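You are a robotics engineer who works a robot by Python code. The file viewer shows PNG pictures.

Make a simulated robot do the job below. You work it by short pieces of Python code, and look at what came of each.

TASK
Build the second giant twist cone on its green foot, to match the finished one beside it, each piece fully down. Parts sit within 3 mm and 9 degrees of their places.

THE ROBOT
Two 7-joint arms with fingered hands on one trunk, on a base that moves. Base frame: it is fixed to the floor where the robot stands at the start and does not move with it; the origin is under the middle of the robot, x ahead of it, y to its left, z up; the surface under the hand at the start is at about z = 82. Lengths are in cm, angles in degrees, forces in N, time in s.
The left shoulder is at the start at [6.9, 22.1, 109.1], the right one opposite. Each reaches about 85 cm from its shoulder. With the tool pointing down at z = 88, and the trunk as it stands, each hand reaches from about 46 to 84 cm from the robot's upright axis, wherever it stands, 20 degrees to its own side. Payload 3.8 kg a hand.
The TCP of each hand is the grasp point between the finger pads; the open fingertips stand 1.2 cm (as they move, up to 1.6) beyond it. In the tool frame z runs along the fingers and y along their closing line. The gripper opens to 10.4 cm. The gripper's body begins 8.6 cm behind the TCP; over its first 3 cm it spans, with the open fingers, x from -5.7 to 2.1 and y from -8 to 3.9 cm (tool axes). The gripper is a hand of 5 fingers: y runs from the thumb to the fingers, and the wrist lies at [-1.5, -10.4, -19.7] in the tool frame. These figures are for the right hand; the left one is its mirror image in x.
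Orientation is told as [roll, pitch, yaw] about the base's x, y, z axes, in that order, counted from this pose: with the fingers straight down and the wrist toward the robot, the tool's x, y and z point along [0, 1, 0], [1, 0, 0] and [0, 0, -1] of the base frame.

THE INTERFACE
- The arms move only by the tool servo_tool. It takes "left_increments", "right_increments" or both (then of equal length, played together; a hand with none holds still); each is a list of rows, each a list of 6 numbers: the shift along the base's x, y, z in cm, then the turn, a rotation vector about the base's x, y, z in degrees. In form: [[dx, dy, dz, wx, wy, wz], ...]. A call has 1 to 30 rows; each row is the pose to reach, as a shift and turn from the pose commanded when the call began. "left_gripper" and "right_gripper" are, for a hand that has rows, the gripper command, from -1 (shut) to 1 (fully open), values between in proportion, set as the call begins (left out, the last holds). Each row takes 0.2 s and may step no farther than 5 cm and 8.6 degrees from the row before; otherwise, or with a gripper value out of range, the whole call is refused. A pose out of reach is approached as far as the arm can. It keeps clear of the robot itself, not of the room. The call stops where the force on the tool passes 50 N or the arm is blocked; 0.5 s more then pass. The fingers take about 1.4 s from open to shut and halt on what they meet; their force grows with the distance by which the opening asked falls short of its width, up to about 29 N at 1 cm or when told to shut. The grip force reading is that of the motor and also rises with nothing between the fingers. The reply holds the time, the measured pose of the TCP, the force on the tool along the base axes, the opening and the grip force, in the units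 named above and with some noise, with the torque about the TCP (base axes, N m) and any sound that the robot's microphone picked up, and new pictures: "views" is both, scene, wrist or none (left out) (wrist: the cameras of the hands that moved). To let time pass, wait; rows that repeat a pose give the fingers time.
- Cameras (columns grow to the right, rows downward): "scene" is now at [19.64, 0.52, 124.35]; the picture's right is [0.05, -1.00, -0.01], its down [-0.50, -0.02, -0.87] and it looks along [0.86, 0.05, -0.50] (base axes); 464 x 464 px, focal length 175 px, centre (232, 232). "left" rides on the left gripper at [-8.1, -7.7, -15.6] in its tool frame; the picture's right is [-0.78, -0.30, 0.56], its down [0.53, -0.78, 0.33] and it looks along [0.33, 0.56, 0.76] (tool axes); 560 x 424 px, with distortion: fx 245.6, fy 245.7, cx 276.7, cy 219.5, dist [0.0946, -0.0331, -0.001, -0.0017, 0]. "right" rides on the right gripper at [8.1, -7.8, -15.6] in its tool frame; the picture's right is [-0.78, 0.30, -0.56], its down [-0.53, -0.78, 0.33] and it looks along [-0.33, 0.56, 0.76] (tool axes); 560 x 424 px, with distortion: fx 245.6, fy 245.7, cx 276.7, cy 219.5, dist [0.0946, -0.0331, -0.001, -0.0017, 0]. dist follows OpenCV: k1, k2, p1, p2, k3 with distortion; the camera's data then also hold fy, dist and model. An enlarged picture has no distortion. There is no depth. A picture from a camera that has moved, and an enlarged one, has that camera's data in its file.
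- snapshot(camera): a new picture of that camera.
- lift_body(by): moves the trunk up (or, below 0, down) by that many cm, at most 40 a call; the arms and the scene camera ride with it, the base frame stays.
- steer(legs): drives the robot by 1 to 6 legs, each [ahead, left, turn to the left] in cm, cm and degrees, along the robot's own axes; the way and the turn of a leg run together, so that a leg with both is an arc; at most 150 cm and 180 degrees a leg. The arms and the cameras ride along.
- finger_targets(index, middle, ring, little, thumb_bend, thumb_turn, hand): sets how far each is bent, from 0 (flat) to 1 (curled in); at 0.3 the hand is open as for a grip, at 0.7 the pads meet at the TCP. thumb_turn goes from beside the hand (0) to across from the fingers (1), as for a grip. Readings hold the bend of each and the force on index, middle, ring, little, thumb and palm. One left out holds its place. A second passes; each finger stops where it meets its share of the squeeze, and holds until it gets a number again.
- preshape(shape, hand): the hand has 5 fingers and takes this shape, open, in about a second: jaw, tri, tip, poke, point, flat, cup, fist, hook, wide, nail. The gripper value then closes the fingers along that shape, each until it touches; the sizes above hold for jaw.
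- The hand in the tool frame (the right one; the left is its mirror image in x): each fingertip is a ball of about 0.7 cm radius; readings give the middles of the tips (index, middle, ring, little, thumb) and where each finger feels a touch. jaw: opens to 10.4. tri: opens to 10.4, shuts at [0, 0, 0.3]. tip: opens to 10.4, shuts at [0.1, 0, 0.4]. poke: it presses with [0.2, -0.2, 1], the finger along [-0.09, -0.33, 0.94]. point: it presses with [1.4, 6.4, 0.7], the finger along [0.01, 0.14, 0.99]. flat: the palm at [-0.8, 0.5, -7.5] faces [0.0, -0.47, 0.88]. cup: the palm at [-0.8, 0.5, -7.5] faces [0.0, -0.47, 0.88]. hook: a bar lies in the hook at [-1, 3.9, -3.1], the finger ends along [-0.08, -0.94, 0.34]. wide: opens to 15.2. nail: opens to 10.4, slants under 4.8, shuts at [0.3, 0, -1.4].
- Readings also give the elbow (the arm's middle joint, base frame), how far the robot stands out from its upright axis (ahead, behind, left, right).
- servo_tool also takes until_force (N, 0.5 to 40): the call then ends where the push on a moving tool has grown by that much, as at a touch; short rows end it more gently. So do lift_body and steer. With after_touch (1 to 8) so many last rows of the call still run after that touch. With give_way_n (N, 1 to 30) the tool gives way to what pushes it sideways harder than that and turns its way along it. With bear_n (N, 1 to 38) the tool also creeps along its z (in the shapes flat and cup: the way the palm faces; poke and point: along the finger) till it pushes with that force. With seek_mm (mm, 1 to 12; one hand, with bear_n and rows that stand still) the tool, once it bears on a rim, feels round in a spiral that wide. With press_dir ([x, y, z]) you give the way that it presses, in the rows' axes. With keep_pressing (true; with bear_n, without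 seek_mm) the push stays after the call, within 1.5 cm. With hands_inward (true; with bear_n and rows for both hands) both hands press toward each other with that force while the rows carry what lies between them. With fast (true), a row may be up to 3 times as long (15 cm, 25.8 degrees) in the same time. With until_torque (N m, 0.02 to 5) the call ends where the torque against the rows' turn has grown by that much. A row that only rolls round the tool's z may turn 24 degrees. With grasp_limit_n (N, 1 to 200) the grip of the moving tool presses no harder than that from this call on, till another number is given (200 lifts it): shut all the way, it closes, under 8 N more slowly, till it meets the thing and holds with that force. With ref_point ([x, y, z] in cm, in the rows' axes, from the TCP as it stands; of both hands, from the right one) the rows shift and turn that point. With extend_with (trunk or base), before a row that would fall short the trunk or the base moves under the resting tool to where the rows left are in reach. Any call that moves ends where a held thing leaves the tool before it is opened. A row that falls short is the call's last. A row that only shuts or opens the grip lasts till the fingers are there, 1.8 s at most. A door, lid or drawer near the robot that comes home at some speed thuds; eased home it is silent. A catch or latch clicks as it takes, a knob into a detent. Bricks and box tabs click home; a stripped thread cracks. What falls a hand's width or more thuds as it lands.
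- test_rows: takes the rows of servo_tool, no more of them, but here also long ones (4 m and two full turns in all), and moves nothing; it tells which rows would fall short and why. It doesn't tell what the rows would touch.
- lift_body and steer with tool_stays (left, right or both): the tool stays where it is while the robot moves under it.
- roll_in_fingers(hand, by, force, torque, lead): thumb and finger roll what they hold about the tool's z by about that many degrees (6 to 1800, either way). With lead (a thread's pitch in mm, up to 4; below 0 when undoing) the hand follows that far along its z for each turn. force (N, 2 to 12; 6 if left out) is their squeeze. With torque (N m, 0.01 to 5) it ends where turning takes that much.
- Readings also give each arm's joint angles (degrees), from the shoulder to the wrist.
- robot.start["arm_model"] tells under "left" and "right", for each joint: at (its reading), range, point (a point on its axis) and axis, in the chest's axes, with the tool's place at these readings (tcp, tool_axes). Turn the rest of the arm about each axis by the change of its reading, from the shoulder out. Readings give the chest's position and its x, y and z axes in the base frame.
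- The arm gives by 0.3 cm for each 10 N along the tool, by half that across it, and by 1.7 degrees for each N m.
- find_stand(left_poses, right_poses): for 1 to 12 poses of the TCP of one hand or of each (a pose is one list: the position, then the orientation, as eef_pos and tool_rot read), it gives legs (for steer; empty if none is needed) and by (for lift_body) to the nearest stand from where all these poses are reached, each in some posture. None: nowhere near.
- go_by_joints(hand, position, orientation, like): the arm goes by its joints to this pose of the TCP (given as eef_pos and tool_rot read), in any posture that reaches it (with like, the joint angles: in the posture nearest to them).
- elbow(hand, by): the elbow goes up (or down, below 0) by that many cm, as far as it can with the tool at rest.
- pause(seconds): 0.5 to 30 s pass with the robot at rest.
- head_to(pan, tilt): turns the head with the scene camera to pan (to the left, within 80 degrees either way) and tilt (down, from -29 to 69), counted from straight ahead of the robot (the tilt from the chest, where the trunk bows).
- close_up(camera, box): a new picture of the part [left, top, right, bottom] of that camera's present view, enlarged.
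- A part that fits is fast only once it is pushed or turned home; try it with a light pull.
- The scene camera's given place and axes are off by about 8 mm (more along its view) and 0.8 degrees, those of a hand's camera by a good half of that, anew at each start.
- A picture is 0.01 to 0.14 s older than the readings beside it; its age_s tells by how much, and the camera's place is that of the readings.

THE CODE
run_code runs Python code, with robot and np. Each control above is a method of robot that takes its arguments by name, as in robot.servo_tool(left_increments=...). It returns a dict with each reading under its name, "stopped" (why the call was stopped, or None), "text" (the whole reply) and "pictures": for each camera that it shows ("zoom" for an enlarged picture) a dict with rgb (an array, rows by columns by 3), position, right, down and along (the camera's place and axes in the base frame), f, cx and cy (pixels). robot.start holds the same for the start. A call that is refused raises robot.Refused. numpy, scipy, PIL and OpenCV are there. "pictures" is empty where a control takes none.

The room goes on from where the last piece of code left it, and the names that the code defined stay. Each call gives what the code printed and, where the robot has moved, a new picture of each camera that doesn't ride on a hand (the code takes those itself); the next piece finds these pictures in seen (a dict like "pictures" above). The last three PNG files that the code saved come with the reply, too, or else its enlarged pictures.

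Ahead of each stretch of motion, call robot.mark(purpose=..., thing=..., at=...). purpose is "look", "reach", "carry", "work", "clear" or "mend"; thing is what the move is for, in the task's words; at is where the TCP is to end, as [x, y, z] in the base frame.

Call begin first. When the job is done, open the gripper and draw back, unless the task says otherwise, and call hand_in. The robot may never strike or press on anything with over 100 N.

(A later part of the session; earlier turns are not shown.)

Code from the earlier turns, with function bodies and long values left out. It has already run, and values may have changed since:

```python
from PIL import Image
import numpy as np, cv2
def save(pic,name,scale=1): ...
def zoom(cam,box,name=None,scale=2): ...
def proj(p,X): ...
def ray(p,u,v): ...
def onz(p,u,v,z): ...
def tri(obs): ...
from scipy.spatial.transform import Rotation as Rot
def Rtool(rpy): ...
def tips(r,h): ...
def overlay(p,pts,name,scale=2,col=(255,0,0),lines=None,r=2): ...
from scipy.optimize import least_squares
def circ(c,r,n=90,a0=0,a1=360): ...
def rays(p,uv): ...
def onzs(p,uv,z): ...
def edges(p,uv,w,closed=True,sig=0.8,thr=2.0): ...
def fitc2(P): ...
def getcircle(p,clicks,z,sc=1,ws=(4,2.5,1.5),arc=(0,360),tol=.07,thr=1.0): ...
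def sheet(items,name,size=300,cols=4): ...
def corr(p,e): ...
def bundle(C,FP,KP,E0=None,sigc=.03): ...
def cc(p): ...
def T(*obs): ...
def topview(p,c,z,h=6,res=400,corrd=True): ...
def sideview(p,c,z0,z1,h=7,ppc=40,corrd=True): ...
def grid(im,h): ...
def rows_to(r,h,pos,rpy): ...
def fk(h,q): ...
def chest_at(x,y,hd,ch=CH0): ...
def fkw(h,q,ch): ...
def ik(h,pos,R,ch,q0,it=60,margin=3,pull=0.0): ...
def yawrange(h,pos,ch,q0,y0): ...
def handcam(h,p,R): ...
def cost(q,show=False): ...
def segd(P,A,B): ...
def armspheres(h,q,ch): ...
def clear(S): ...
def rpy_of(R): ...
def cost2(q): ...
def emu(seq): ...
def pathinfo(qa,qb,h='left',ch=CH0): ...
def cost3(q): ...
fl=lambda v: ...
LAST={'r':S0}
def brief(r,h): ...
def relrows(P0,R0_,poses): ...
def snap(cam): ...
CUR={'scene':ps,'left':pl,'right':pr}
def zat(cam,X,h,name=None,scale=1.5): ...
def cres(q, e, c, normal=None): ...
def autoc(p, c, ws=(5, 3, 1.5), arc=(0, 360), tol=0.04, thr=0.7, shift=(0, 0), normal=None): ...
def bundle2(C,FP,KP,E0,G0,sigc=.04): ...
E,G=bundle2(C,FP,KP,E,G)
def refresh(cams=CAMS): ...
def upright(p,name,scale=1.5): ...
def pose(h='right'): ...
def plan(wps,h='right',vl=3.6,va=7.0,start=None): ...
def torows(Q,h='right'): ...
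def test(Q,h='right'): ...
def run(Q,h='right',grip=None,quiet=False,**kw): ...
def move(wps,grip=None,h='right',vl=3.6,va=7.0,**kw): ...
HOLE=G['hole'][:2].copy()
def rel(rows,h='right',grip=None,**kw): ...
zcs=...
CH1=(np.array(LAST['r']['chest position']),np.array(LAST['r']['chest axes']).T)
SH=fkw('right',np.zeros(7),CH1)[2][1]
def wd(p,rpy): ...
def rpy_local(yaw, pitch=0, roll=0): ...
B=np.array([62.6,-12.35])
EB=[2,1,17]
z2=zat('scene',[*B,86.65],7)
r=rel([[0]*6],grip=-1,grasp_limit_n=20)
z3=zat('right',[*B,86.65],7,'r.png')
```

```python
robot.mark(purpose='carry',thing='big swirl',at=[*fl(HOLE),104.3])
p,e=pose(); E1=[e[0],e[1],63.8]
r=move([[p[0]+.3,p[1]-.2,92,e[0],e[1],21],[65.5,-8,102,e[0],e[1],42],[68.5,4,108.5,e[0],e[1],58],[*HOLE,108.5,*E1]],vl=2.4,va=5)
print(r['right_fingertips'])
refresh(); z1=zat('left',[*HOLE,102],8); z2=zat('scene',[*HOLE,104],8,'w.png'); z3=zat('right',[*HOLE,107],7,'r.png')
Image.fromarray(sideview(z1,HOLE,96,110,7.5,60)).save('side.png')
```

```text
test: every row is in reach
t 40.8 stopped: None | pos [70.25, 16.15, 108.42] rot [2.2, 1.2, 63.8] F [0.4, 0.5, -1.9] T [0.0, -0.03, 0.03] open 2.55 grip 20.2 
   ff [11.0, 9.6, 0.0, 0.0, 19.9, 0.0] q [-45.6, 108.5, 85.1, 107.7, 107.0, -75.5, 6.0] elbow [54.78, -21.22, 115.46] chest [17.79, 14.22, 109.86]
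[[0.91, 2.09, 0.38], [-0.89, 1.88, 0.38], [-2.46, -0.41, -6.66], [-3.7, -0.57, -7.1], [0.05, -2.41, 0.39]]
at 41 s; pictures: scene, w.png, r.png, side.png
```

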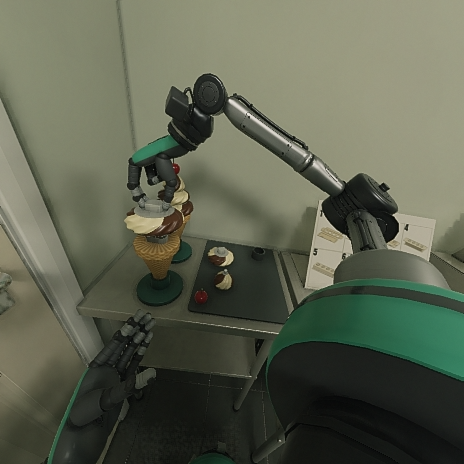

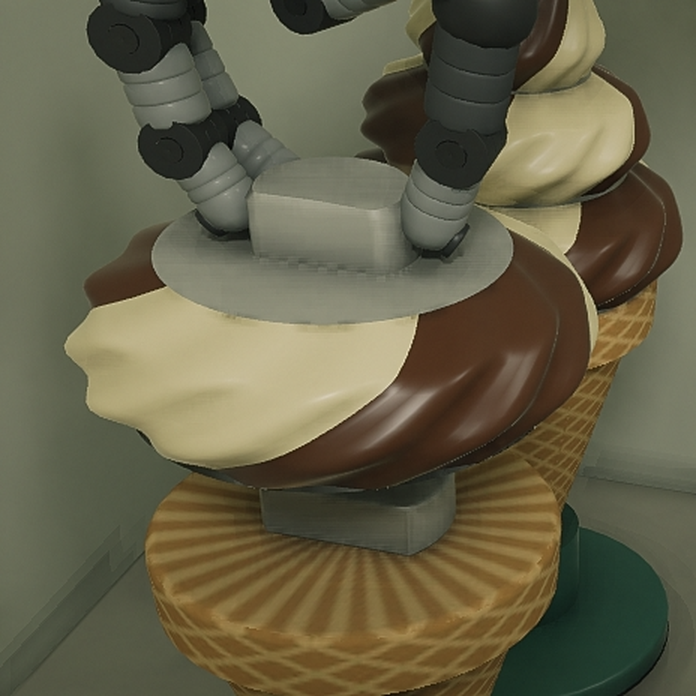

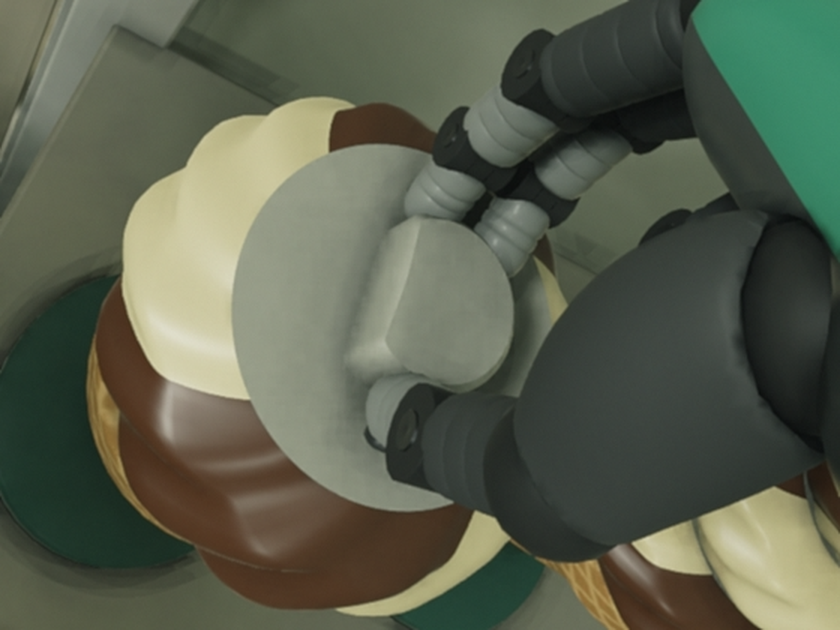

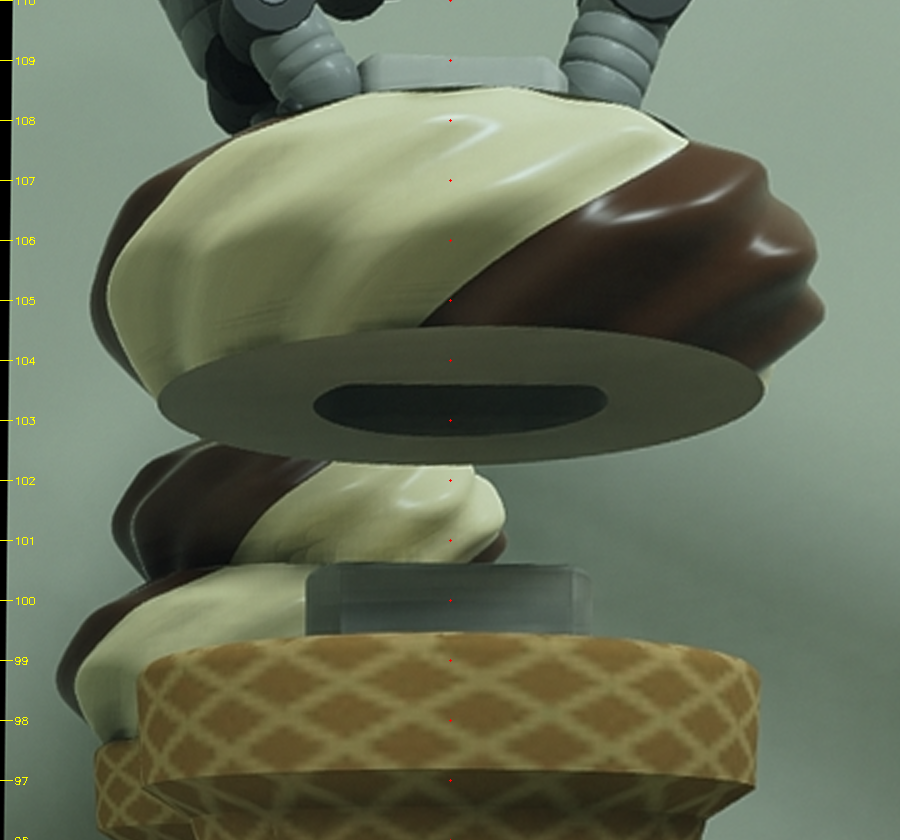

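```python
def fitpiece(obs,x0,rb=None,h=None):
    """obs: list of (circle dict, 'top'|'bot'); x=[bottom centre xyz, nx, ny, h, rtop, rbot]"""
    def f(x):
        n=np.array([x[3],x[4],1]); n/=np.linalg.norm(n); out=[]
        for o,k in obs:
            c=np.r_[x[:3]+(n*x[5] if k=='top' else 0),x[6] if k=='top' else x[7]]
            out.append(cres(cc(o['p']),o['e'],c,x[3:5])/.02*np.sqrt(5/len(o['e'])))
        out.append((x[5:]-np.array(x0[5:]))/[.2,.03,.2])
        return np.concatenate(out)
    s=least_squares(f,x0,loss='soft_l1'); sd=np.sqrt(np.diag(np.linalg.inv(s.jac.T@s.jac)))
    x=s.x; print('bottom',x[:3],'rel',x[:2]-HOLE,'tilt deg',np.degrees(x[3:5]),'h,rt,rb',x[5:],'\n sd',sd[:3],np.degrees(sd[3:5]),'cost',round(s.cost,1)); return x
def ellfit(p,c,r,ws=(8,4,2,1.5),arc=(0,360),thr=.7,tol=.035,normal=(0,0)):
    # edge points of a circle with free middle, tilt and radius
    q=cc(p); x0=np.r_[c,normal,r].astype(float); x=x0.copy()
    for w in ws:
        n=np.array([x[3],x[4],1.]); n/=np.linalg.norm(n)
        P=Rot.from_rotvec(np.cross([0,0,1],n)).apply(circ([0,0,0],x[5],120,*arc))+x[:3]
        e=edges(p,proj(q,P),w,thr=thr)
        s=least_squares(lambda y:np.r_[cres(q,e,np.r_[y[:3],y[5]],y[3:5]),(y-x0)*[.03,.03,.03,.5,.5,.1]],x,loss='cauchy',f_scale=.02); x=s.x
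    res=cres(q,e,np.r_[x[:3],x[5]],x[3:5]); k=abs(res)<tol
    print(p['cam'],x[:3],np.degrees(x[3:5]),round(x[5],3),int(k.sum()))
    return dict(p=p,e=e[k],c=x[:3],r=x[5],nrm=x[3:5])
ob=ellfit(z1,[70.15,15.8,103.35],5.0,normal=(0.01,0.02))
ot1=ellfit(z2,[70.2,16.0,107.1],3.994); ot2=ellfit(z3,[70.2,16.0,107.1],3.994)
sheet([ob,ot1,ot2],'sheet.png',400,3)
xb=fitpiece([(ob,'bot'),(ot1,'top'),(ot2,'top')],[70.2,16,103.3,0,0,3.8,3.994,5.0])
def planeview(p,c,nrm,h=3,res=400):
    q=cc(p); n=np.array([nrm[0],nrm[1],1.]); n/=np.linalg.norm(n)
    g=(np.arange(res)+.5)/res*2*h-h; Yg,Xg=np.meshgrid(-g,-g)
    P=Rot.from_rotvec(np.cross([0,0,1],n)).apply(np.c_[Xg.ravel(),Yg.ravel(),np.zeros(res*res)])+c
    uv=proj(q,P).reshape(res,res,2).astype('float32')-.5
    return cv2.remap(p['rgb'].astype('uint8'),uv[...,0],uv[...,1],cv2.INTER_CUBIC)
def bright(im,g=2): return np.clip(im.astype(float)*g,0,255).astype('uint8')
z1c=zat('left',xb[:3],4)
nb=np.r_[xb[3:5],1]
Image.fromarray(np.hstack([grid(bright(planeview(z1c,xb[:3],xb[3:5],3)),3),grid(planeview(z3,xb[:3]+nb*(xb[5]+1.6),xb[3:5],3),3),grid(topview(zcs,HOLE,100.41,3),3)])).save('top.png')
```

```text
left [ 70.1   15.84 103.22] [-0.06  1.32] 4.998 120
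Traceback (most recent call last):
  File "code46", line 24, in <module>
    ot1=ellfit(z2,[70.2,16.0,107.1],3.994); ot2=ellfit(z3,[70.2,16.0,107.1],3.994)
  File "code46", line 19, in ellfit
    s=least_squares(lambda y:np.r_[cres(q,e,np.r_[y[:3],y[5]],y[3:5]),(y-x0)*[.03,.03,.03,.5,.5,.1]],x,loss='cauchy',f_scale=.02); x=s.x
  File "code46", line 19, in <lambda>
    s=least_squares(lambda y:np.r_[cres(q,e,np.r_[y[:3],y[5]],y[3:5]),(y-x0)*[.03,.03,.03,.5,.5,.1]],x,loss='cauchy',f_scale=.02); x=s.x
                                   ~~~~^^^^^^^^^^^^^^^^^^^^^^^^^^^^^^
  File "code27", line 11, in cres
    uv=proj(q,P+c[:3]); d=e[:,None]-uv[None]; i=(d**2).sum(2).argmin(1)
                          ~~~~~~~~~^~~~~~~~~
ValueError: operands could not be broadcast together with shapes (0,1) (1,240,2)
at 41 s; pictures: none, as the robot has not moved
```

```python
def ellfit(p,c,r,ws=(6,3,2,1.5),arc=(0,360),thr=.7,tol=.035,normal=(0,0)):
    q=cc(p); x0=np.r_[c,normal,r].astype(float); d=np.zeros(6)
    for j,w in enumerate(ws):
        x=x0+d; n=np.array([x[3],x[4],1.]); n/=np.linalg.norm(n)
        P=Rot.from_rotvec(np.cross([0,0,1],n)).apply(circ([0,0,0],x[5],120,*arc))+x[:3]
        e=edges(p,proj(q,P),w,thr=thr)
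        pw=np.array([.1,.1,.1,3,3,2]) if j==0 else np.array([.05,.05,.05,.7,.7,.3])
        def f(d):
            y=x0+d; rr=cres(q,e,np.r_[y[:3],y[5]],y[3:5]); s=.05 if j==0 else .02
            return np.r_[np.sign(rr)*s*np.sqrt(np.log1p((rr/s)**2)),d*pw]
        d=least_squares(f,d,method='lm',x_scale=[1,1,1,.1,.1,1]).x
    x=x0+d; res=cres(q,e,np.r_[x[:3],x[5]],x[3:5]); k=abs(res)<tol
    print(p['cam'],x[:3],np.degrees(x[3:5]),round(x[5],3),int(k.sum()))
    return dict(p=p,e=e[k],c=x[:3],r=x[5],nrm=x[3:5])
ot1=ellfit(z2,[70.1,15.95,107.05],3.994,normal=(0,.02)); ot2=ellfit(z3,[70.1,15.95,107.05],3.994,normal=(0,.02))
sheet([ob,ot1,ot2],'sheet.png',400,3)
xb=fitpiece([(ob,'bot'),(ot1,'top'),(ot2,'top')],[70.1,15.85,103.3,0,0.02,3.8,3.994,5.0])
def planeview(p,c,nrm,h=3,res=400):
    q=cc(p); n=np.array([nrm[0],nrm[1],1.]); n/=np.linalg.norm(n)
    g=(np.arange(res)+.5)/res*2*h-h; Yg,Xg=np.meshgrid(-g,-g)
    P=Rot.from_rotvec(np.cross([0,0,1],n)).apply(np.c_[Xg.ravel(),Yg.ravel(),np.zeros(res*res)])+c
    uv=proj(q,P).reshape(res,res,2).astype('float32')-.5
    return cv2.remap(p['rgb'].astype('uint8'),uv[...,0],uv[...,1],cv2.INTER_CUBIC)
def bright(im,g=2): return np.clip(im.astype(float)*g,0,255).astype('uint8')
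z1c=zat('left',xb[:3],4)
nb=np.r_[xb[3:5],1]
Image.fromarray(np.hstack([grid(bright(planeview(z1c,xb[:3],xb[3:5],3)),3),grid(planeview(z3,xb[:3]+nb*(xb[5]+1.6),xb[3:5],3),3),grid(topview(zcs,HOLE,100.41,3),3)])).save('top.png')
```

```text
scene [ 69.95  15.99 107.  ] [-0.27  1.16] 3.993 113
right [ 69.96  16.05 107.1 ] [0.28 1.17] 3.991 104
bottom [ 70.01  15.94 103.19] rel [-0.26 -0.01] tilt deg [-0.08  1.36] h,rt,rb [3.8  4.   4.98] 
 sd [0.02 0.01 0.01] [0.14 0.14] cost 14.8
at 41 s; pictures: sheet.png, top.png
```

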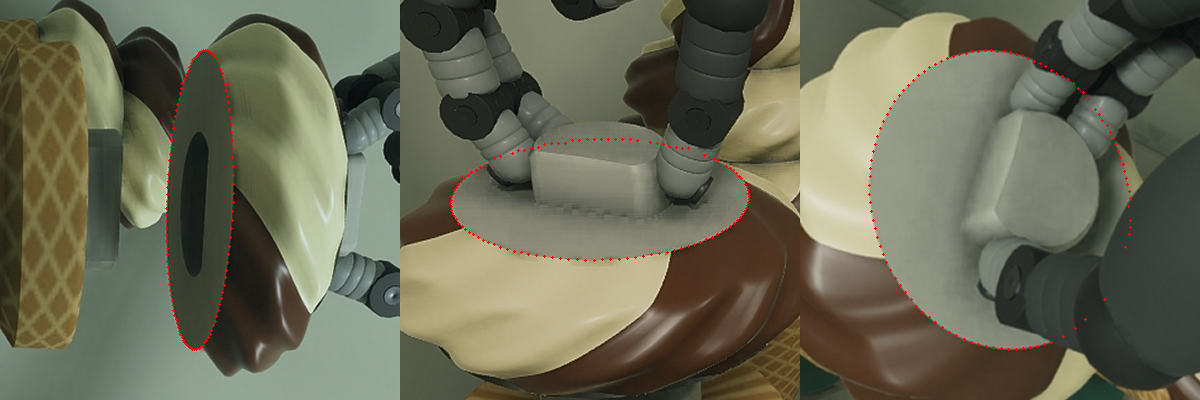

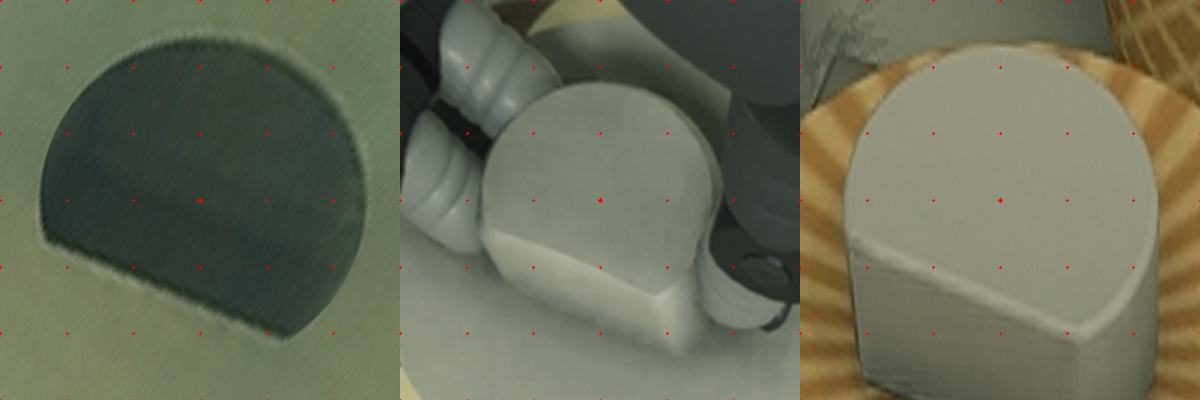

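```python
c_=[0.27,0.04]; w_=[1.3,0.1,0]
rows=[[*c_,-0.7,*w_],[*c_,-1.5,*w_]]+[[*c_,-z,*w_] for z in np.arange(2.0,5.1,0.35)]
r=rel(rows,ref_point=[-0.24,-0.2,-5.2],until_force=5)
refresh(); z1=zat('left',[*HOLE,100],8); z2=zat('scene',[*HOLE,101],8,'w.png')
Image.fromarray(sideview(z1,HOLE,94,108,7.5,60)).save('side.png')
```

```text
t 44.1 stopped: stopped in row 11 (right hand): the force on the tool changed by as much as was asked; the commanded pose now lies on the row's line, as far along as the tool got | pos [70.69, 15.98, 104.12] rot [2.6, 0.0, 64.0] F [0.4, 0.0, 1.9] T [0.01, 0.0, 0.0] open 2.57 grip 20.1 
   ff [12.0, 9.9, 0.1, 0.0, 19.7, 0.0] q [-48.2, 104.5, 81.3, 111.9, 104.7, -68.9, 4.6] elbow [53.47, -22.37, 114.14] chest [17.75, 14.2, 109.86]
at 44 s; pictures: scene, w.png, side.png
```

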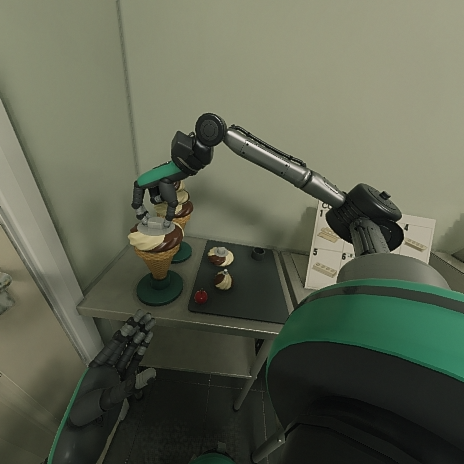

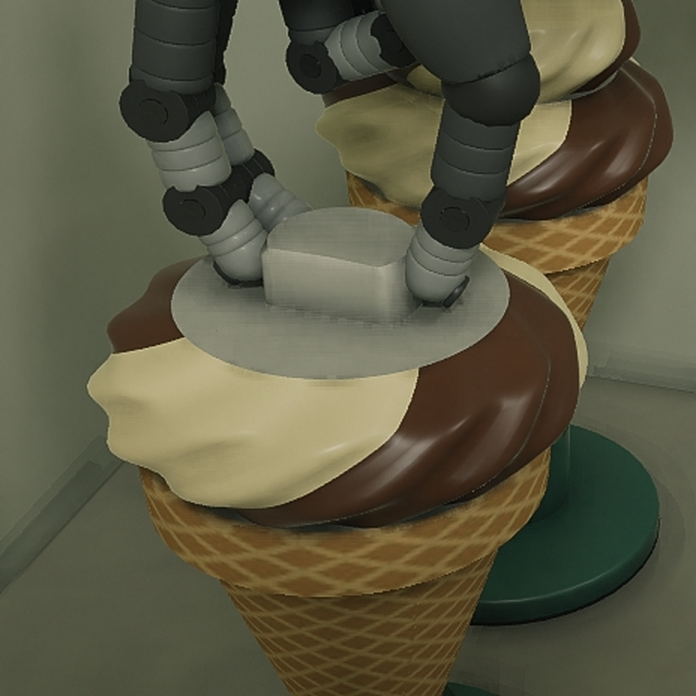

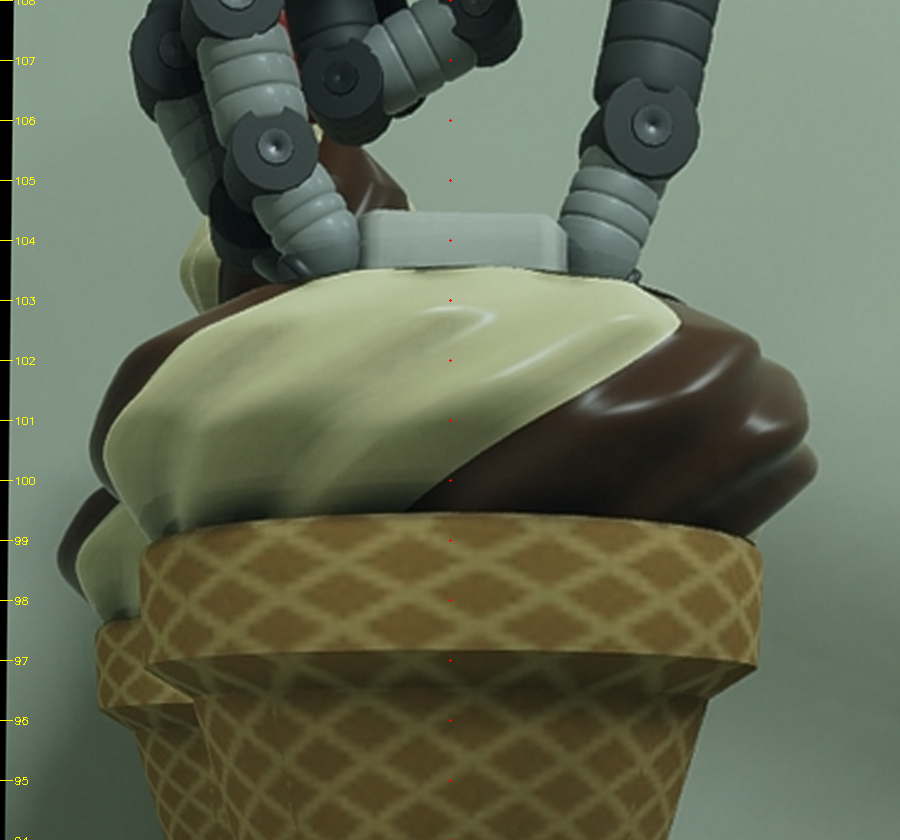

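```python
MED=G['mdisc'][:2].copy()
p,e=pose()
wp=[[p[0],p[1],107.5,64],[74,4,108.5,35],[*MED,104,4],[*MED,96,2]]
seq=[[*MED,87.6,0,0,2],[*MED,100,0,0,2],[76,-2,108,0,0,30],[73,3,110.5,0,0,80],[71,11,110.5,0,0,130],[*HOLE,110.5,0,0,159],[*HOLE,107.3,0,0,159],[*HOLE,110.5,0,0,159]]
Q=plan(wp,vl=2.6,va=5.5); print(len(Q))
rows=torows(np.vstack([Q[1::2],seq]))
print(robot.test_rows(right_increments=rows)['text'], len(rows))
def campath(Q):
    out=[]
    for q in Q:
        c=q[:3]+Rtool(q[3:])@[8.5,-8.2,-16.5]; out.append([np.hypot(*(c[:2]-HOLE)),np.hypot(*(c[:2]-G['mstem'][:2])),c[2]])
    return np.array(out).round(1).tolist()
print(campath(Q[::2]),campath(np.array(seq)))
```

```text
18
every row is in reach
right fingertips at the last pose, as now bent (base frame): [[67.9, 15.8, 110.0], [68.7, 17.4, 110.0], [71.5, 18.0, 117.0], [72.0, 19.1, 117.5], [72.4, 14.9, 110.1]] 17
[[11.0, 25.9, 121.8], [11.6, 26.2, 124.5], [12.0, 25.5, 124.9], [12.4, 24.5, 125.0], [12.3, 23.0, 124.8], [12.0, 20.8, 123.9], [12.2, 18.4, 122.2], [12.0, 17.2, 117.7], [11.9, 17.1, 113.4]] [[11.9, 17.1, 104.1], [11.9, 17.1, 116.5], [15.7, 23.4, 124.5], [20.8, 27.1, 127.0], [16.7, 20.1, 127.0], [11.8, 12.6, 127.0], [11.8, 12.6, 123.8], [11.8, 12.6, 127.0]]
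at 44 s; pictures: scene
```

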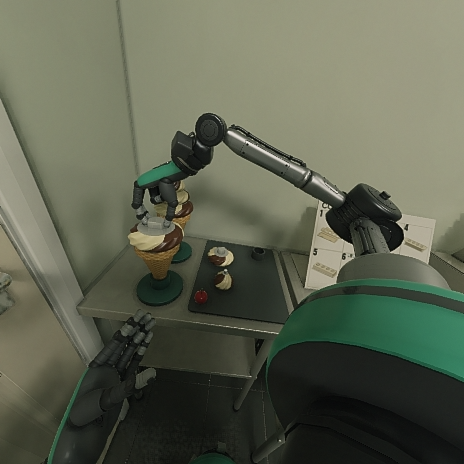

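```python
robot.mark(purpose='clear',thing='big swirl',at=fl([p[0],p[1],107.5]))
r=rel([[0]*6],grip=0.0)
robot.mark(purpose='reach',thing='middle swirl',at=[*fl(MED),87.6])
wp[-1]=[MED[0]-.3,MED[1],94,2]
r=move(wp,grip=-0.1,vl=2.6,va=5.5); print(r['right_fingertips'])
refresh(); z1=zat('left',[*HOLE,100],9); zs1=zat('scene',[*HOLE,102],7); z3=zat('right',[*MED,87],5.5); z2=zat('scene',[*MED,87],5.5)
ot=ellfit(zs1,[*HOLE,102.63],3.994)
for z in (z3,z2): o=autoc(z,G['mdisc'],ws=(8,4,2)); print(o['c'],o['n'],o['rms'])
Image.fromarray(np.hstack([grid(topview(zs1,HOLE,104.22,3),3),grid(topview(z3,MED,87.88,3),3),grid(topview(z3,MED,86.29,5),5)])).save('top.png')
upright(CUR['left'],'l.png',1.7)
```

```text
t 45.7 stopped: None | pos [70.72, 15.98, 104.09] rot [2.6, 0.0, 64.0] F [-1.0, -0.3, 0.0] T [0.01, 0.0, 0.0] open 5.23 grip 0.0 
   ff [0.0, 0.1, 0.0, 0.0, 0.0, 0.1] q [-48.2, 104.5, 81.3, 111.9, 104.7, -68.8, 4.6] elbow [53.47, -22.37, 114.14] chest [17.77, 14.2, 109.87]
test: every row is in reach
t 50.1 stopped: None | pos [78.26, -4.42, 93.83] rot [0.2, -0.1, 2.0] F [0.8, -0.2, 0.1] T [0.02, 0.0, 0.01] open 4.75 grip 0.0 
   ff [0.1, 0.2, 0.0, 0.0, 0.0, 0.0] q [-44.4, 79.1, 67.3, 120.4, 62.5, -77.2, 49.0] elbow [45.11, -28.96, 106.7] chest [17.78, 14.2, 109.87]
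[[0.89, 3.13, 0.46], [-0.87, 3.0, 0.48], [-2.52, -0.76, -5.57], [-3.54, -0.76, -6.2], [0.03, -3.15, 0.32]]
scene [ 70.25  15.87 102.64] [-0.04 -0.04] 3.99 107
[78.86 -4.15 86.4 ] 90 0.003819859571032216
[78.73 -4.16 86.34] 78 0.012461717393497135
at 50 s; pictures: scene, top.png, l.png
```

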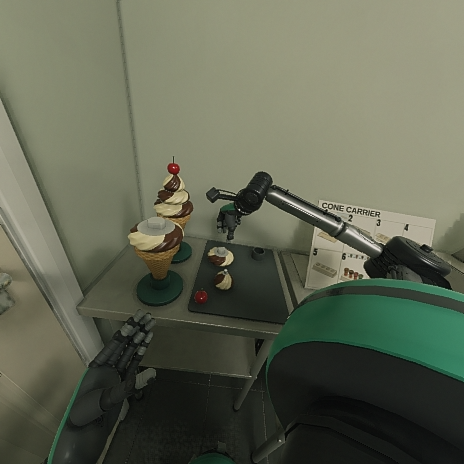

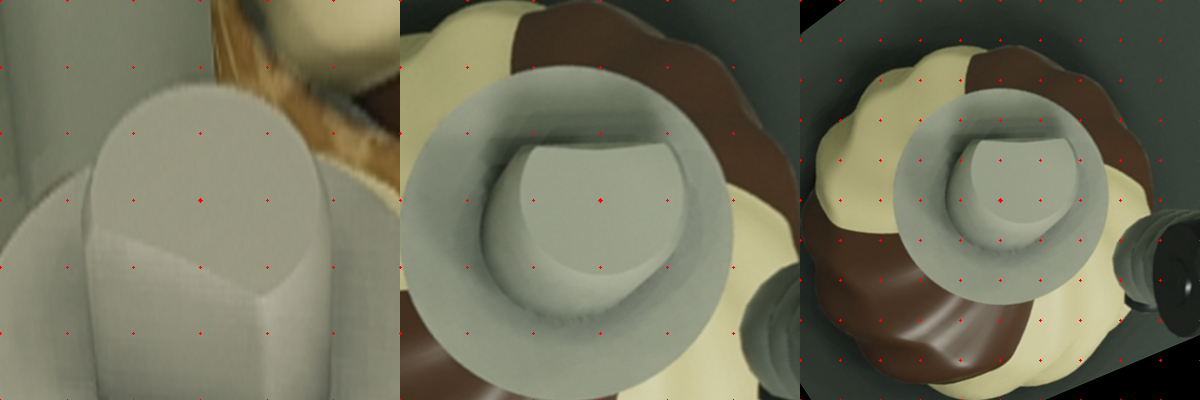

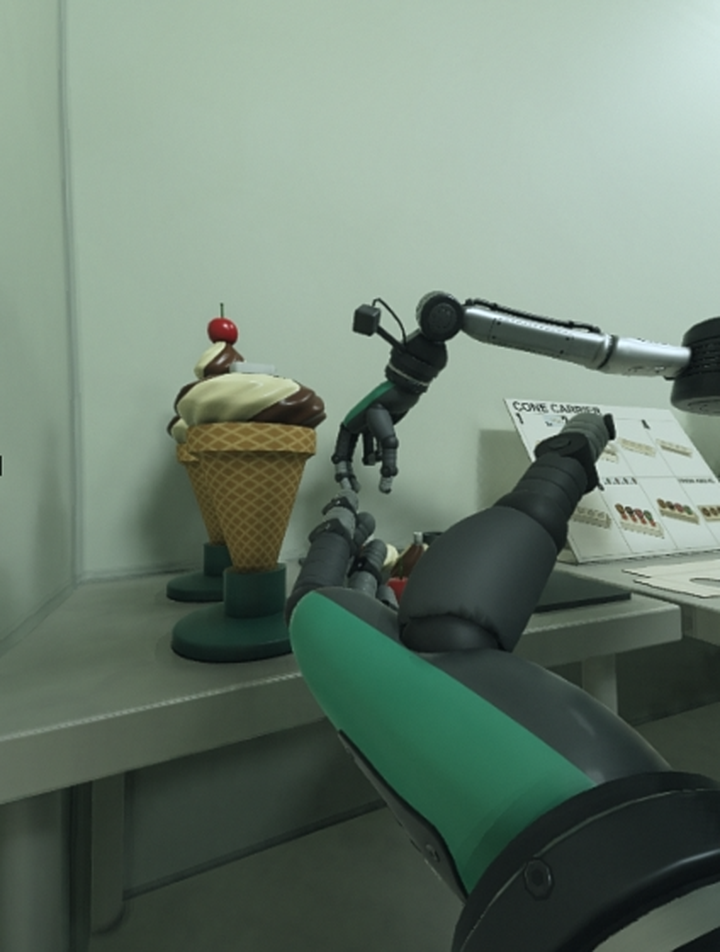

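```python
r=move([[78.5,-4.17,90,1],[78.5,-4.17,87.72,1]],vl=1.6)
refresh(['right']); z3=zat('right',[*MED,87],5.5); o=autoc(z3,G['mdisc'],ws=(8,4,2)); print(o['c'],o['n'],o['rms'])
p,e=pose(); d=o['c'][:2]+[-.3,0]-p[:2]; print('offset',d)
if np.linalg.norm(d)<.3:
    r=rel([[0]*6],grip=-1,grasp_limit_n=20); print(r['right_fingertips'],[l for l in r['text'].split('\n') if 'touch' in l])
    refresh()
z3=zat('right',[*MED,87],5.5,'r.png')
```

```text
test: every row is in reach
t 51.6 stopped: None | pos [78.47, -4.05, 87.82] rot [0.1, -0.1, 1.3] F [0.2, -0.6, 0.2] T [0.0, -0.03, -0.02] open 4.75 grip 0.1 
   ff [0.1, 0.0, 0.1, 0.0, 0.1, 0.0] q [-47.5, 79.0, 59.6, 120.5, 55.7, -69.2, 54.5] elbow [45.38, -29.44, 106.63] chest [17.77, 14.2, 109.87]
[78.88 -4.2  86.33] 89 0.011416733688390253
offset [ 0.11 -0.15]
t 53.7 stopped: None | pos [78.48, -4.07, 87.79] rot [0.1, -0.1, 1.3] F [-0.5, -0.6, -0.5] T [0.01, -0.01, 0.01] open 1.72 grip 20.2 
   ff [8.6, 9.2, 0.0, 0.1, 17.7, 0.0] q [-47.5, 79.0, 59.5, 120.5, 55.7, -69.2, 54.5] elbow [45.38, -29.44, 106.63] chest [17.77, 14.19, 109.87]
[[0.81, 1.4, 0.42], [-0.79, 1.52, 0.28], [-2.48, -0.66, -6.06], [-3.67, -0.73, -6.66], [-0.01, -1.72, 0.16]] ['right_touch: [[0.88, 1.0, 0.41], [-0.92, 1.13, 0.24], -, -, [0.0, -1.16, 0.2]]']
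at 54 s; pictures: scene, r.png
```

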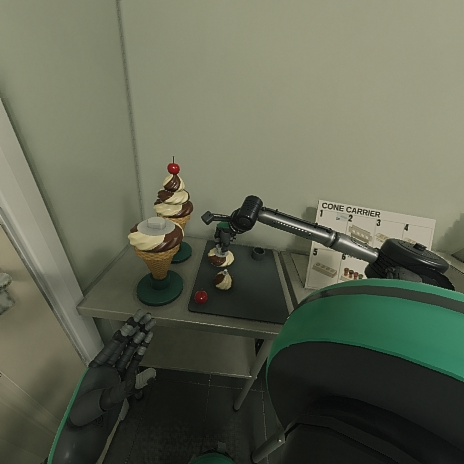

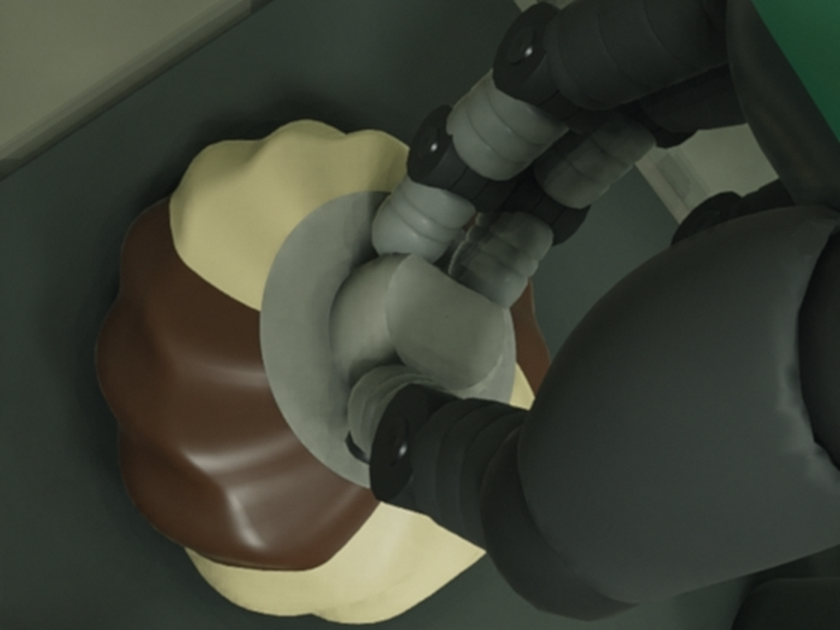

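```python
robot.mark(purpose='carry',thing='middle swirl',at=[*fl(HOLE),107.6])
p,e=pose()
TG=np.array([70.25,15.87])
wp=[[p[0],p[1],92,2],[77,-4,102,25],[74,0,110,65],[71.3,9,112,115],[TG[0]+.3,TG[1]-.1,111.3,158.5]]
Q=plan(wp,vl=3.2,va=6.3); print(len(Q))
if test(Q):
    r=run(Q); print(r['right_fingertips'])
    refresh(); z1=zat('left',[*HOLE,105],7.5); z2=zat('scene',[*HOLE,107],7,'w.png'); z3=zat('right',[*HOLE,110],6,'r.png')
    Image.fromarray(sideview(z1,HOLE,100,113,7,62)).save('side.png')
```

```text
29
test: every row is in reach
t 59.9 stopped: None | pos [70.65, 15.85, 111.34] rot [-0.2, -0.3, 158.4] F [0.3, 0.0, -0.4] T [0.01, 0.0, -0.03] open 1.59 grip 20.1 
   ff [8.9, 9.5, 0.1, 0.0, 18.4, 0.0] q [-49.2, 136.3, 79.6, 63.5, 144.0, -115.3, -93.3] elbow [58.91, -8.72, 120.07] chest [17.72, 14.25, 110.18]
[[1.02, 1.37, 0.37], [-0.93, 1.5, 0.23], [-2.49, -0.36, -6.56], [-3.75, -0.63, -7.08], [-0.05, -1.68, 0.3]]
at 60 s; pictures: scene, w.png, r.png, side.png
```

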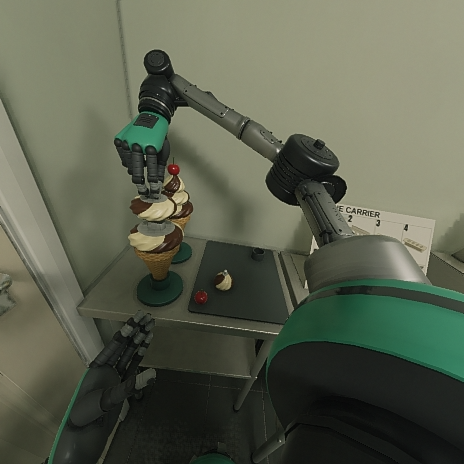

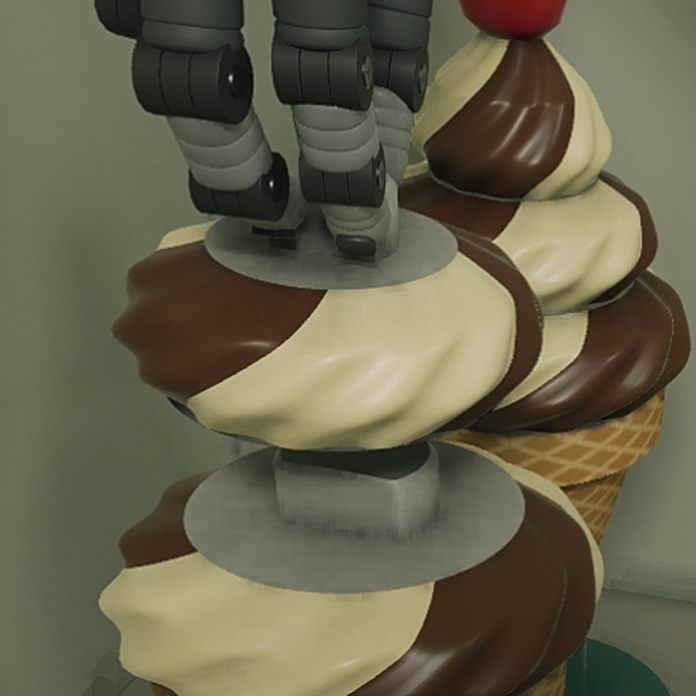

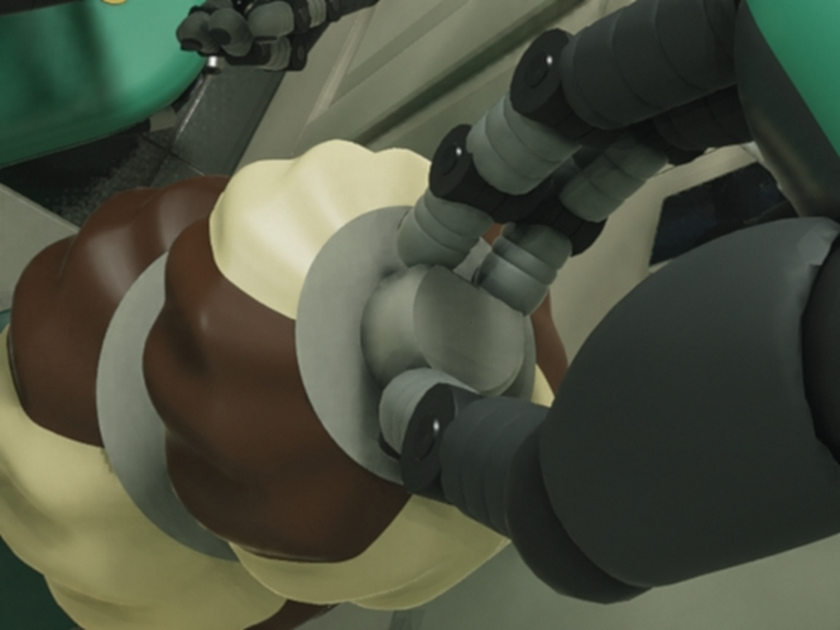

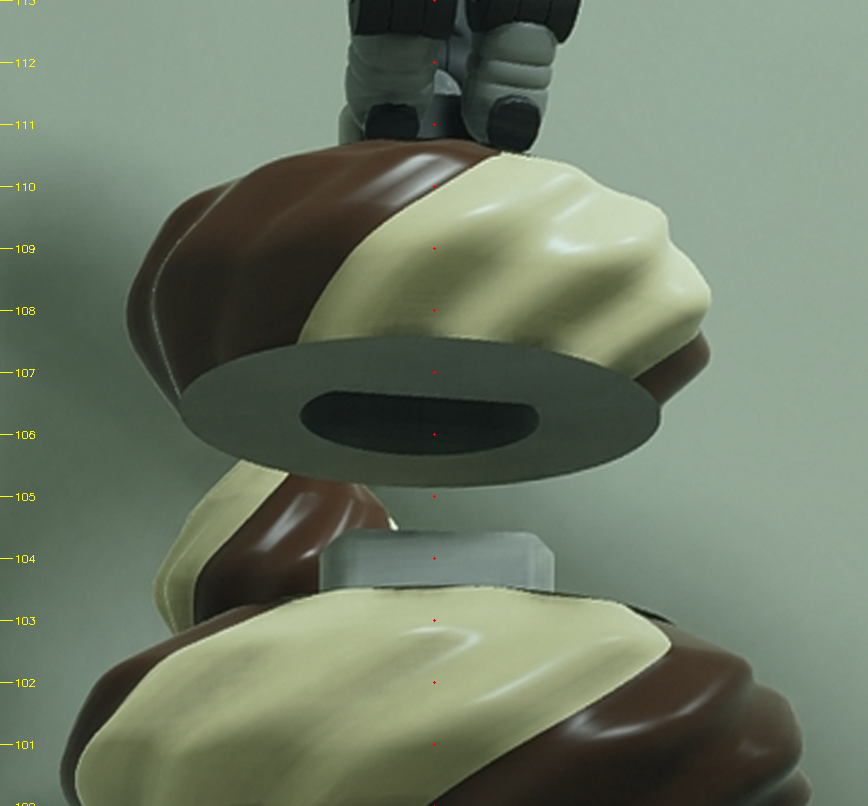

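```python
ob=ellfit(z1,[70.4,16.1,106.3],3.87,ws=(10,5,2,1.5))
ot1=ellfit(z2,[70.55,16.05,109.8],2.689,ws=(10,5,2,1.5)); ot2=ellfit(z3,[70.55,16.05,109.8],2.689,ws=(10,5,2,1.5))
ob1=ellfit(z2,[*TG,102.64],3.994); ob2=ellfit(z3,[*TG,102.64],3.994,arc=(190,290))
sheet([ob,ot1,ot2,ob1,ob2],'sheet.png',300,5)
xm=fitpiece([(ob,'bot'),(ot1,'top'),(ot2,'top')],[70.45,16.1,106.3,0,0.0,3.5,2.689,3.87])
z1c=zat('left',xm[:3],4); nb=np.r_[xm[3:5],1]
Image.fromarray(np.hstack([grid(bright(planeview(z1c,xm[:3],xm[3:5],3)),3),grid(planeview(z3,xm[:3]+nb*(xm[5]+1.6),xm[3:5],3),3),grid(topview(z2,TG,102.64,3),3)])).save('top.png')
```

```text
left [ 70.39  16.14 106.24] [-0.81 -0.62] 3.871 119
scene [ 70.43  16.01 109.7 ] [-0.64 -0.59] 2.696 118
right [ 70.6   16.13 109.92] [-0.7 -0.7] 2.683 99
scene [ 70.22  15.87 102.65] [ 0.07 -0.03] 3.988 117
right [ 70.41  16.01 102.74] [0.49 0.31] 3.992 105
bottom [ 70.54  16.13 106.28] rel [0.27 0.18] tilt deg [-0.6  -0.26] h,rt,rb [3.43 2.69 3.89] 
 sd [0.02 0.02 0.01] [0.2  0.21] cost 71.7
at 60 s; pictures: sheet.png, top.png
```

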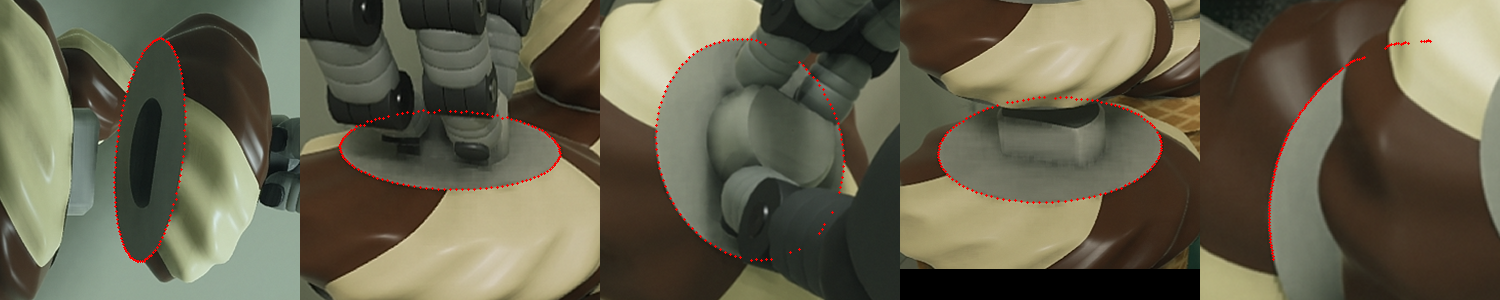

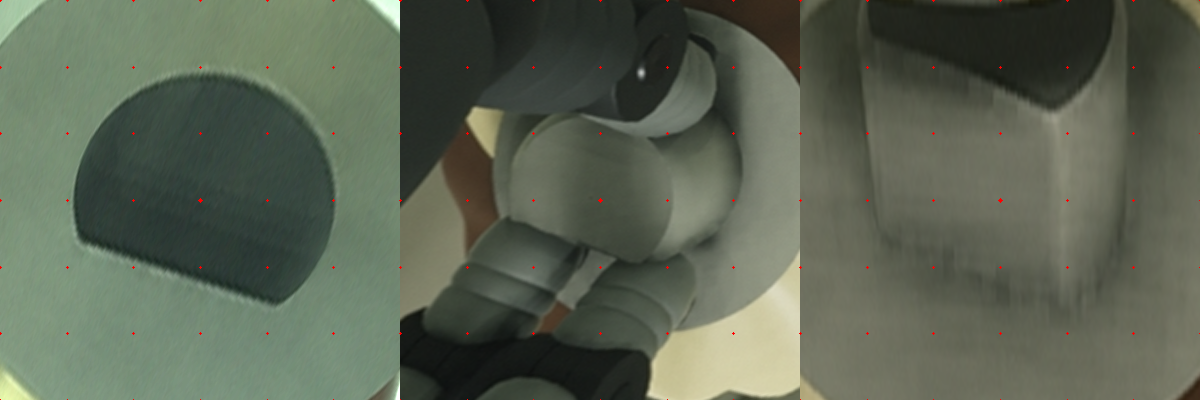

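```python
c_=[-0.25,-0.18]; w_=[-0.6,0.65,-4]
p,e=pose()
rows=[[*c_,-0.5,*w_],[*c_,-1.1,*w_]]+[[*c_,-z,*w_] for z in np.arange(1.5,4.4,0.35)]
r=rel(rows,ref_point=fl([-0.12,0.28,-5.05]),until_force=5)
refresh(); z1=zat('left',[*HOLE,104],8); z2=zat('scene',[*HOLE,104],8,'w.png')
Image.fromarray(sideview(z1,HOLE,97,111,7.5,60)).save('side.png')
```

```text
t 62.9 stopped: stopped in row 11 (right hand): the force on the tool changed by as much as was asked; the commanded pose now lies on the row's line, as far along as the tool got | pos [70.36, 15.61, 107.61] rot [0.4, -0.3, 154.4] F [0.4, 0.6, 0.6] T [0.01, 0.01, 0.0] open 1.59 grip 20.2 
   ff [10.1, 9.3, 0.1, 0.0, 19.5, 0.0] q [-50.8, 131.9, 77.6, 70.5, 143.0, -108.8, -91.0] elbow [59.06, -10.71, 118.76] chest [17.69, 14.24, 110.18]
at 63 s; pictures: scene, w.png, side.png
```

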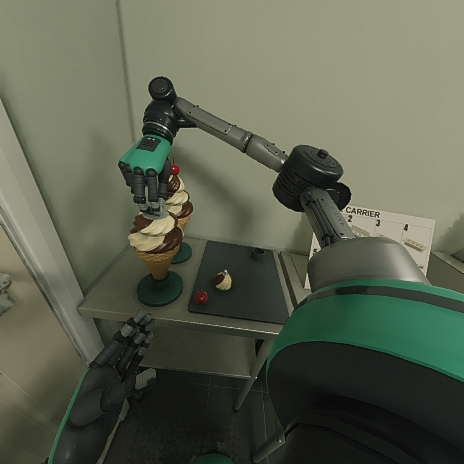

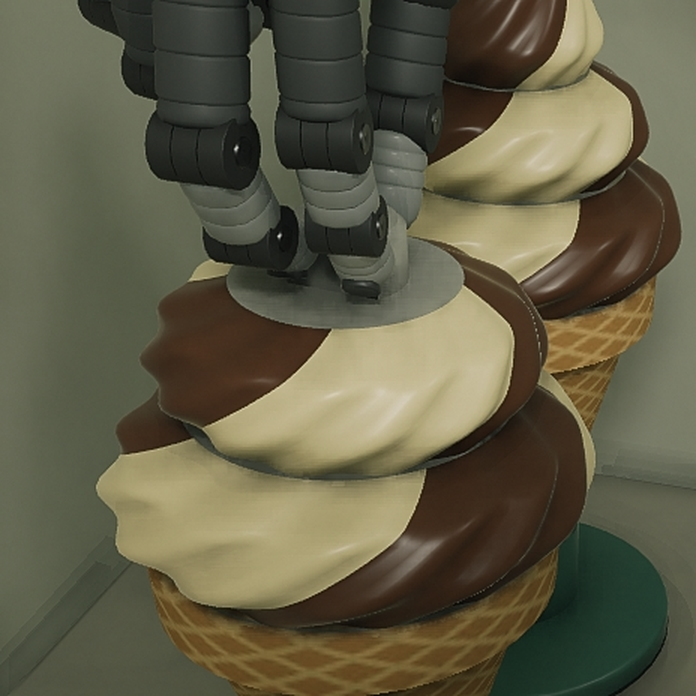

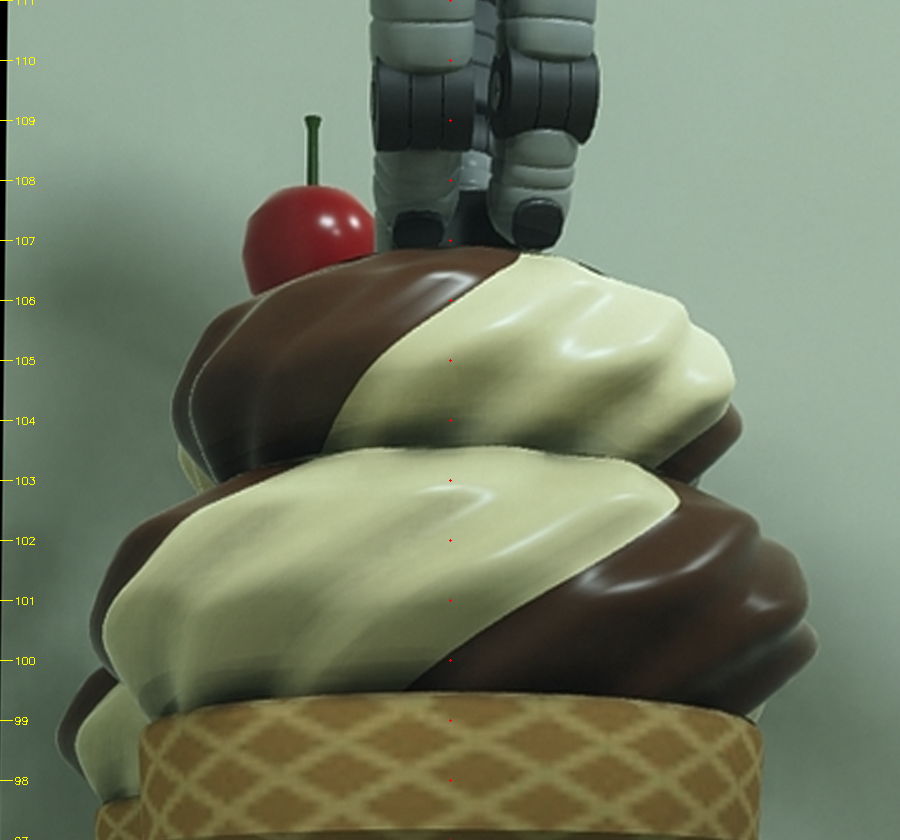

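```python
TIP=np.array([67.57,-2.05]); p,e=pose()
wp=[[p[0],p[1],110.3,153],[69.3,8,110.5,115],[68,0,103,75],[*TIP,93,58]]
Q=plan(wp,vl=2.8,va=6); print(len(Q))
pre=np.vstack([Q[1::2],[[*TIP,84.4,0,0,58],[*TIP,100,0,0,58],[68,3,109,0,0,58]]])
for tail in ([[69.3,10,111.5,0,0,105],[*HOLE,111.3,0,0,149],[*HOLE,107.6,0,0,149]],[[69.3,10,111.5,0,0,15],[*HOLE,111.3,0,0,-31],[*HOLE,107.6,0,0,-31]]):
    print(robot.test_rows(right_increments=torows(np.vstack([pre,tail])))['text'].split('right fingertips')[0])
zt_=zat('scene',[*TIP,85.5],4,'w.png')
```

```text
20
every row is in reach

right hand would fall short: row 15, 16 (row 15: joint 2, 5, 6 at its end (1 is at the shoulder); short by 2.9 cm and 156.0 degrees; another posture of the arm reaches the last pose; with extend_with the robot looks for a place from which the rows are in reach)
at 63 s; pictures: scene, w.png
```

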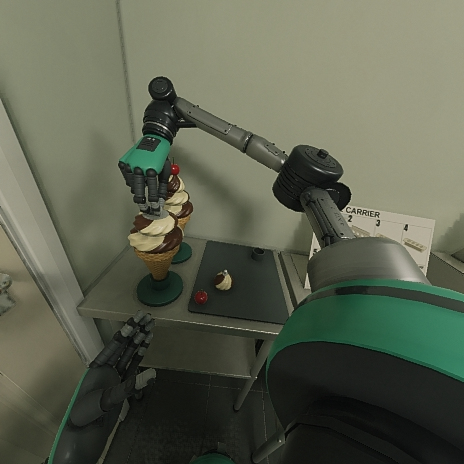

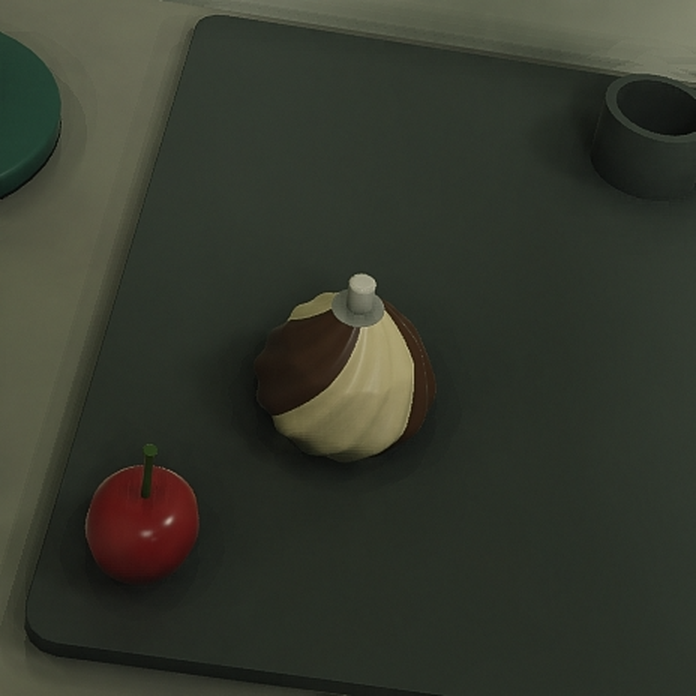

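```python
def zrows(Q): 
    p,e=pose(); return [fl([*(q[:3]-p),0,0,q[5]-e[2]]) for q in np.array(Q)]
for y0 in (58,64):
    pre=np.vstack([Q[1::2],[[*TIP,84.4,0,0,y0],[*TIP,100,0,0,y0],[68,3,109,0,0,y0]]])
    for dy in (91,-89):
        tail=[[69.3,10,111.5,0,0,y0+dy/2],[*HOLE,111.3,0,0,y0+dy],[*HOLE,107.6,0,0,y0+dy]]
        print(y0,dy,robot.test_rows(right_increments=zrows(np.vstack([pre,tail])))['text'].split('right fingertips')[0])
```

```text
58 91 every row is in reach

58 -89 every row is in reach

64 91 every row is in reach

64 -89 every row is in reach
at 63 s; pictures: scene
```

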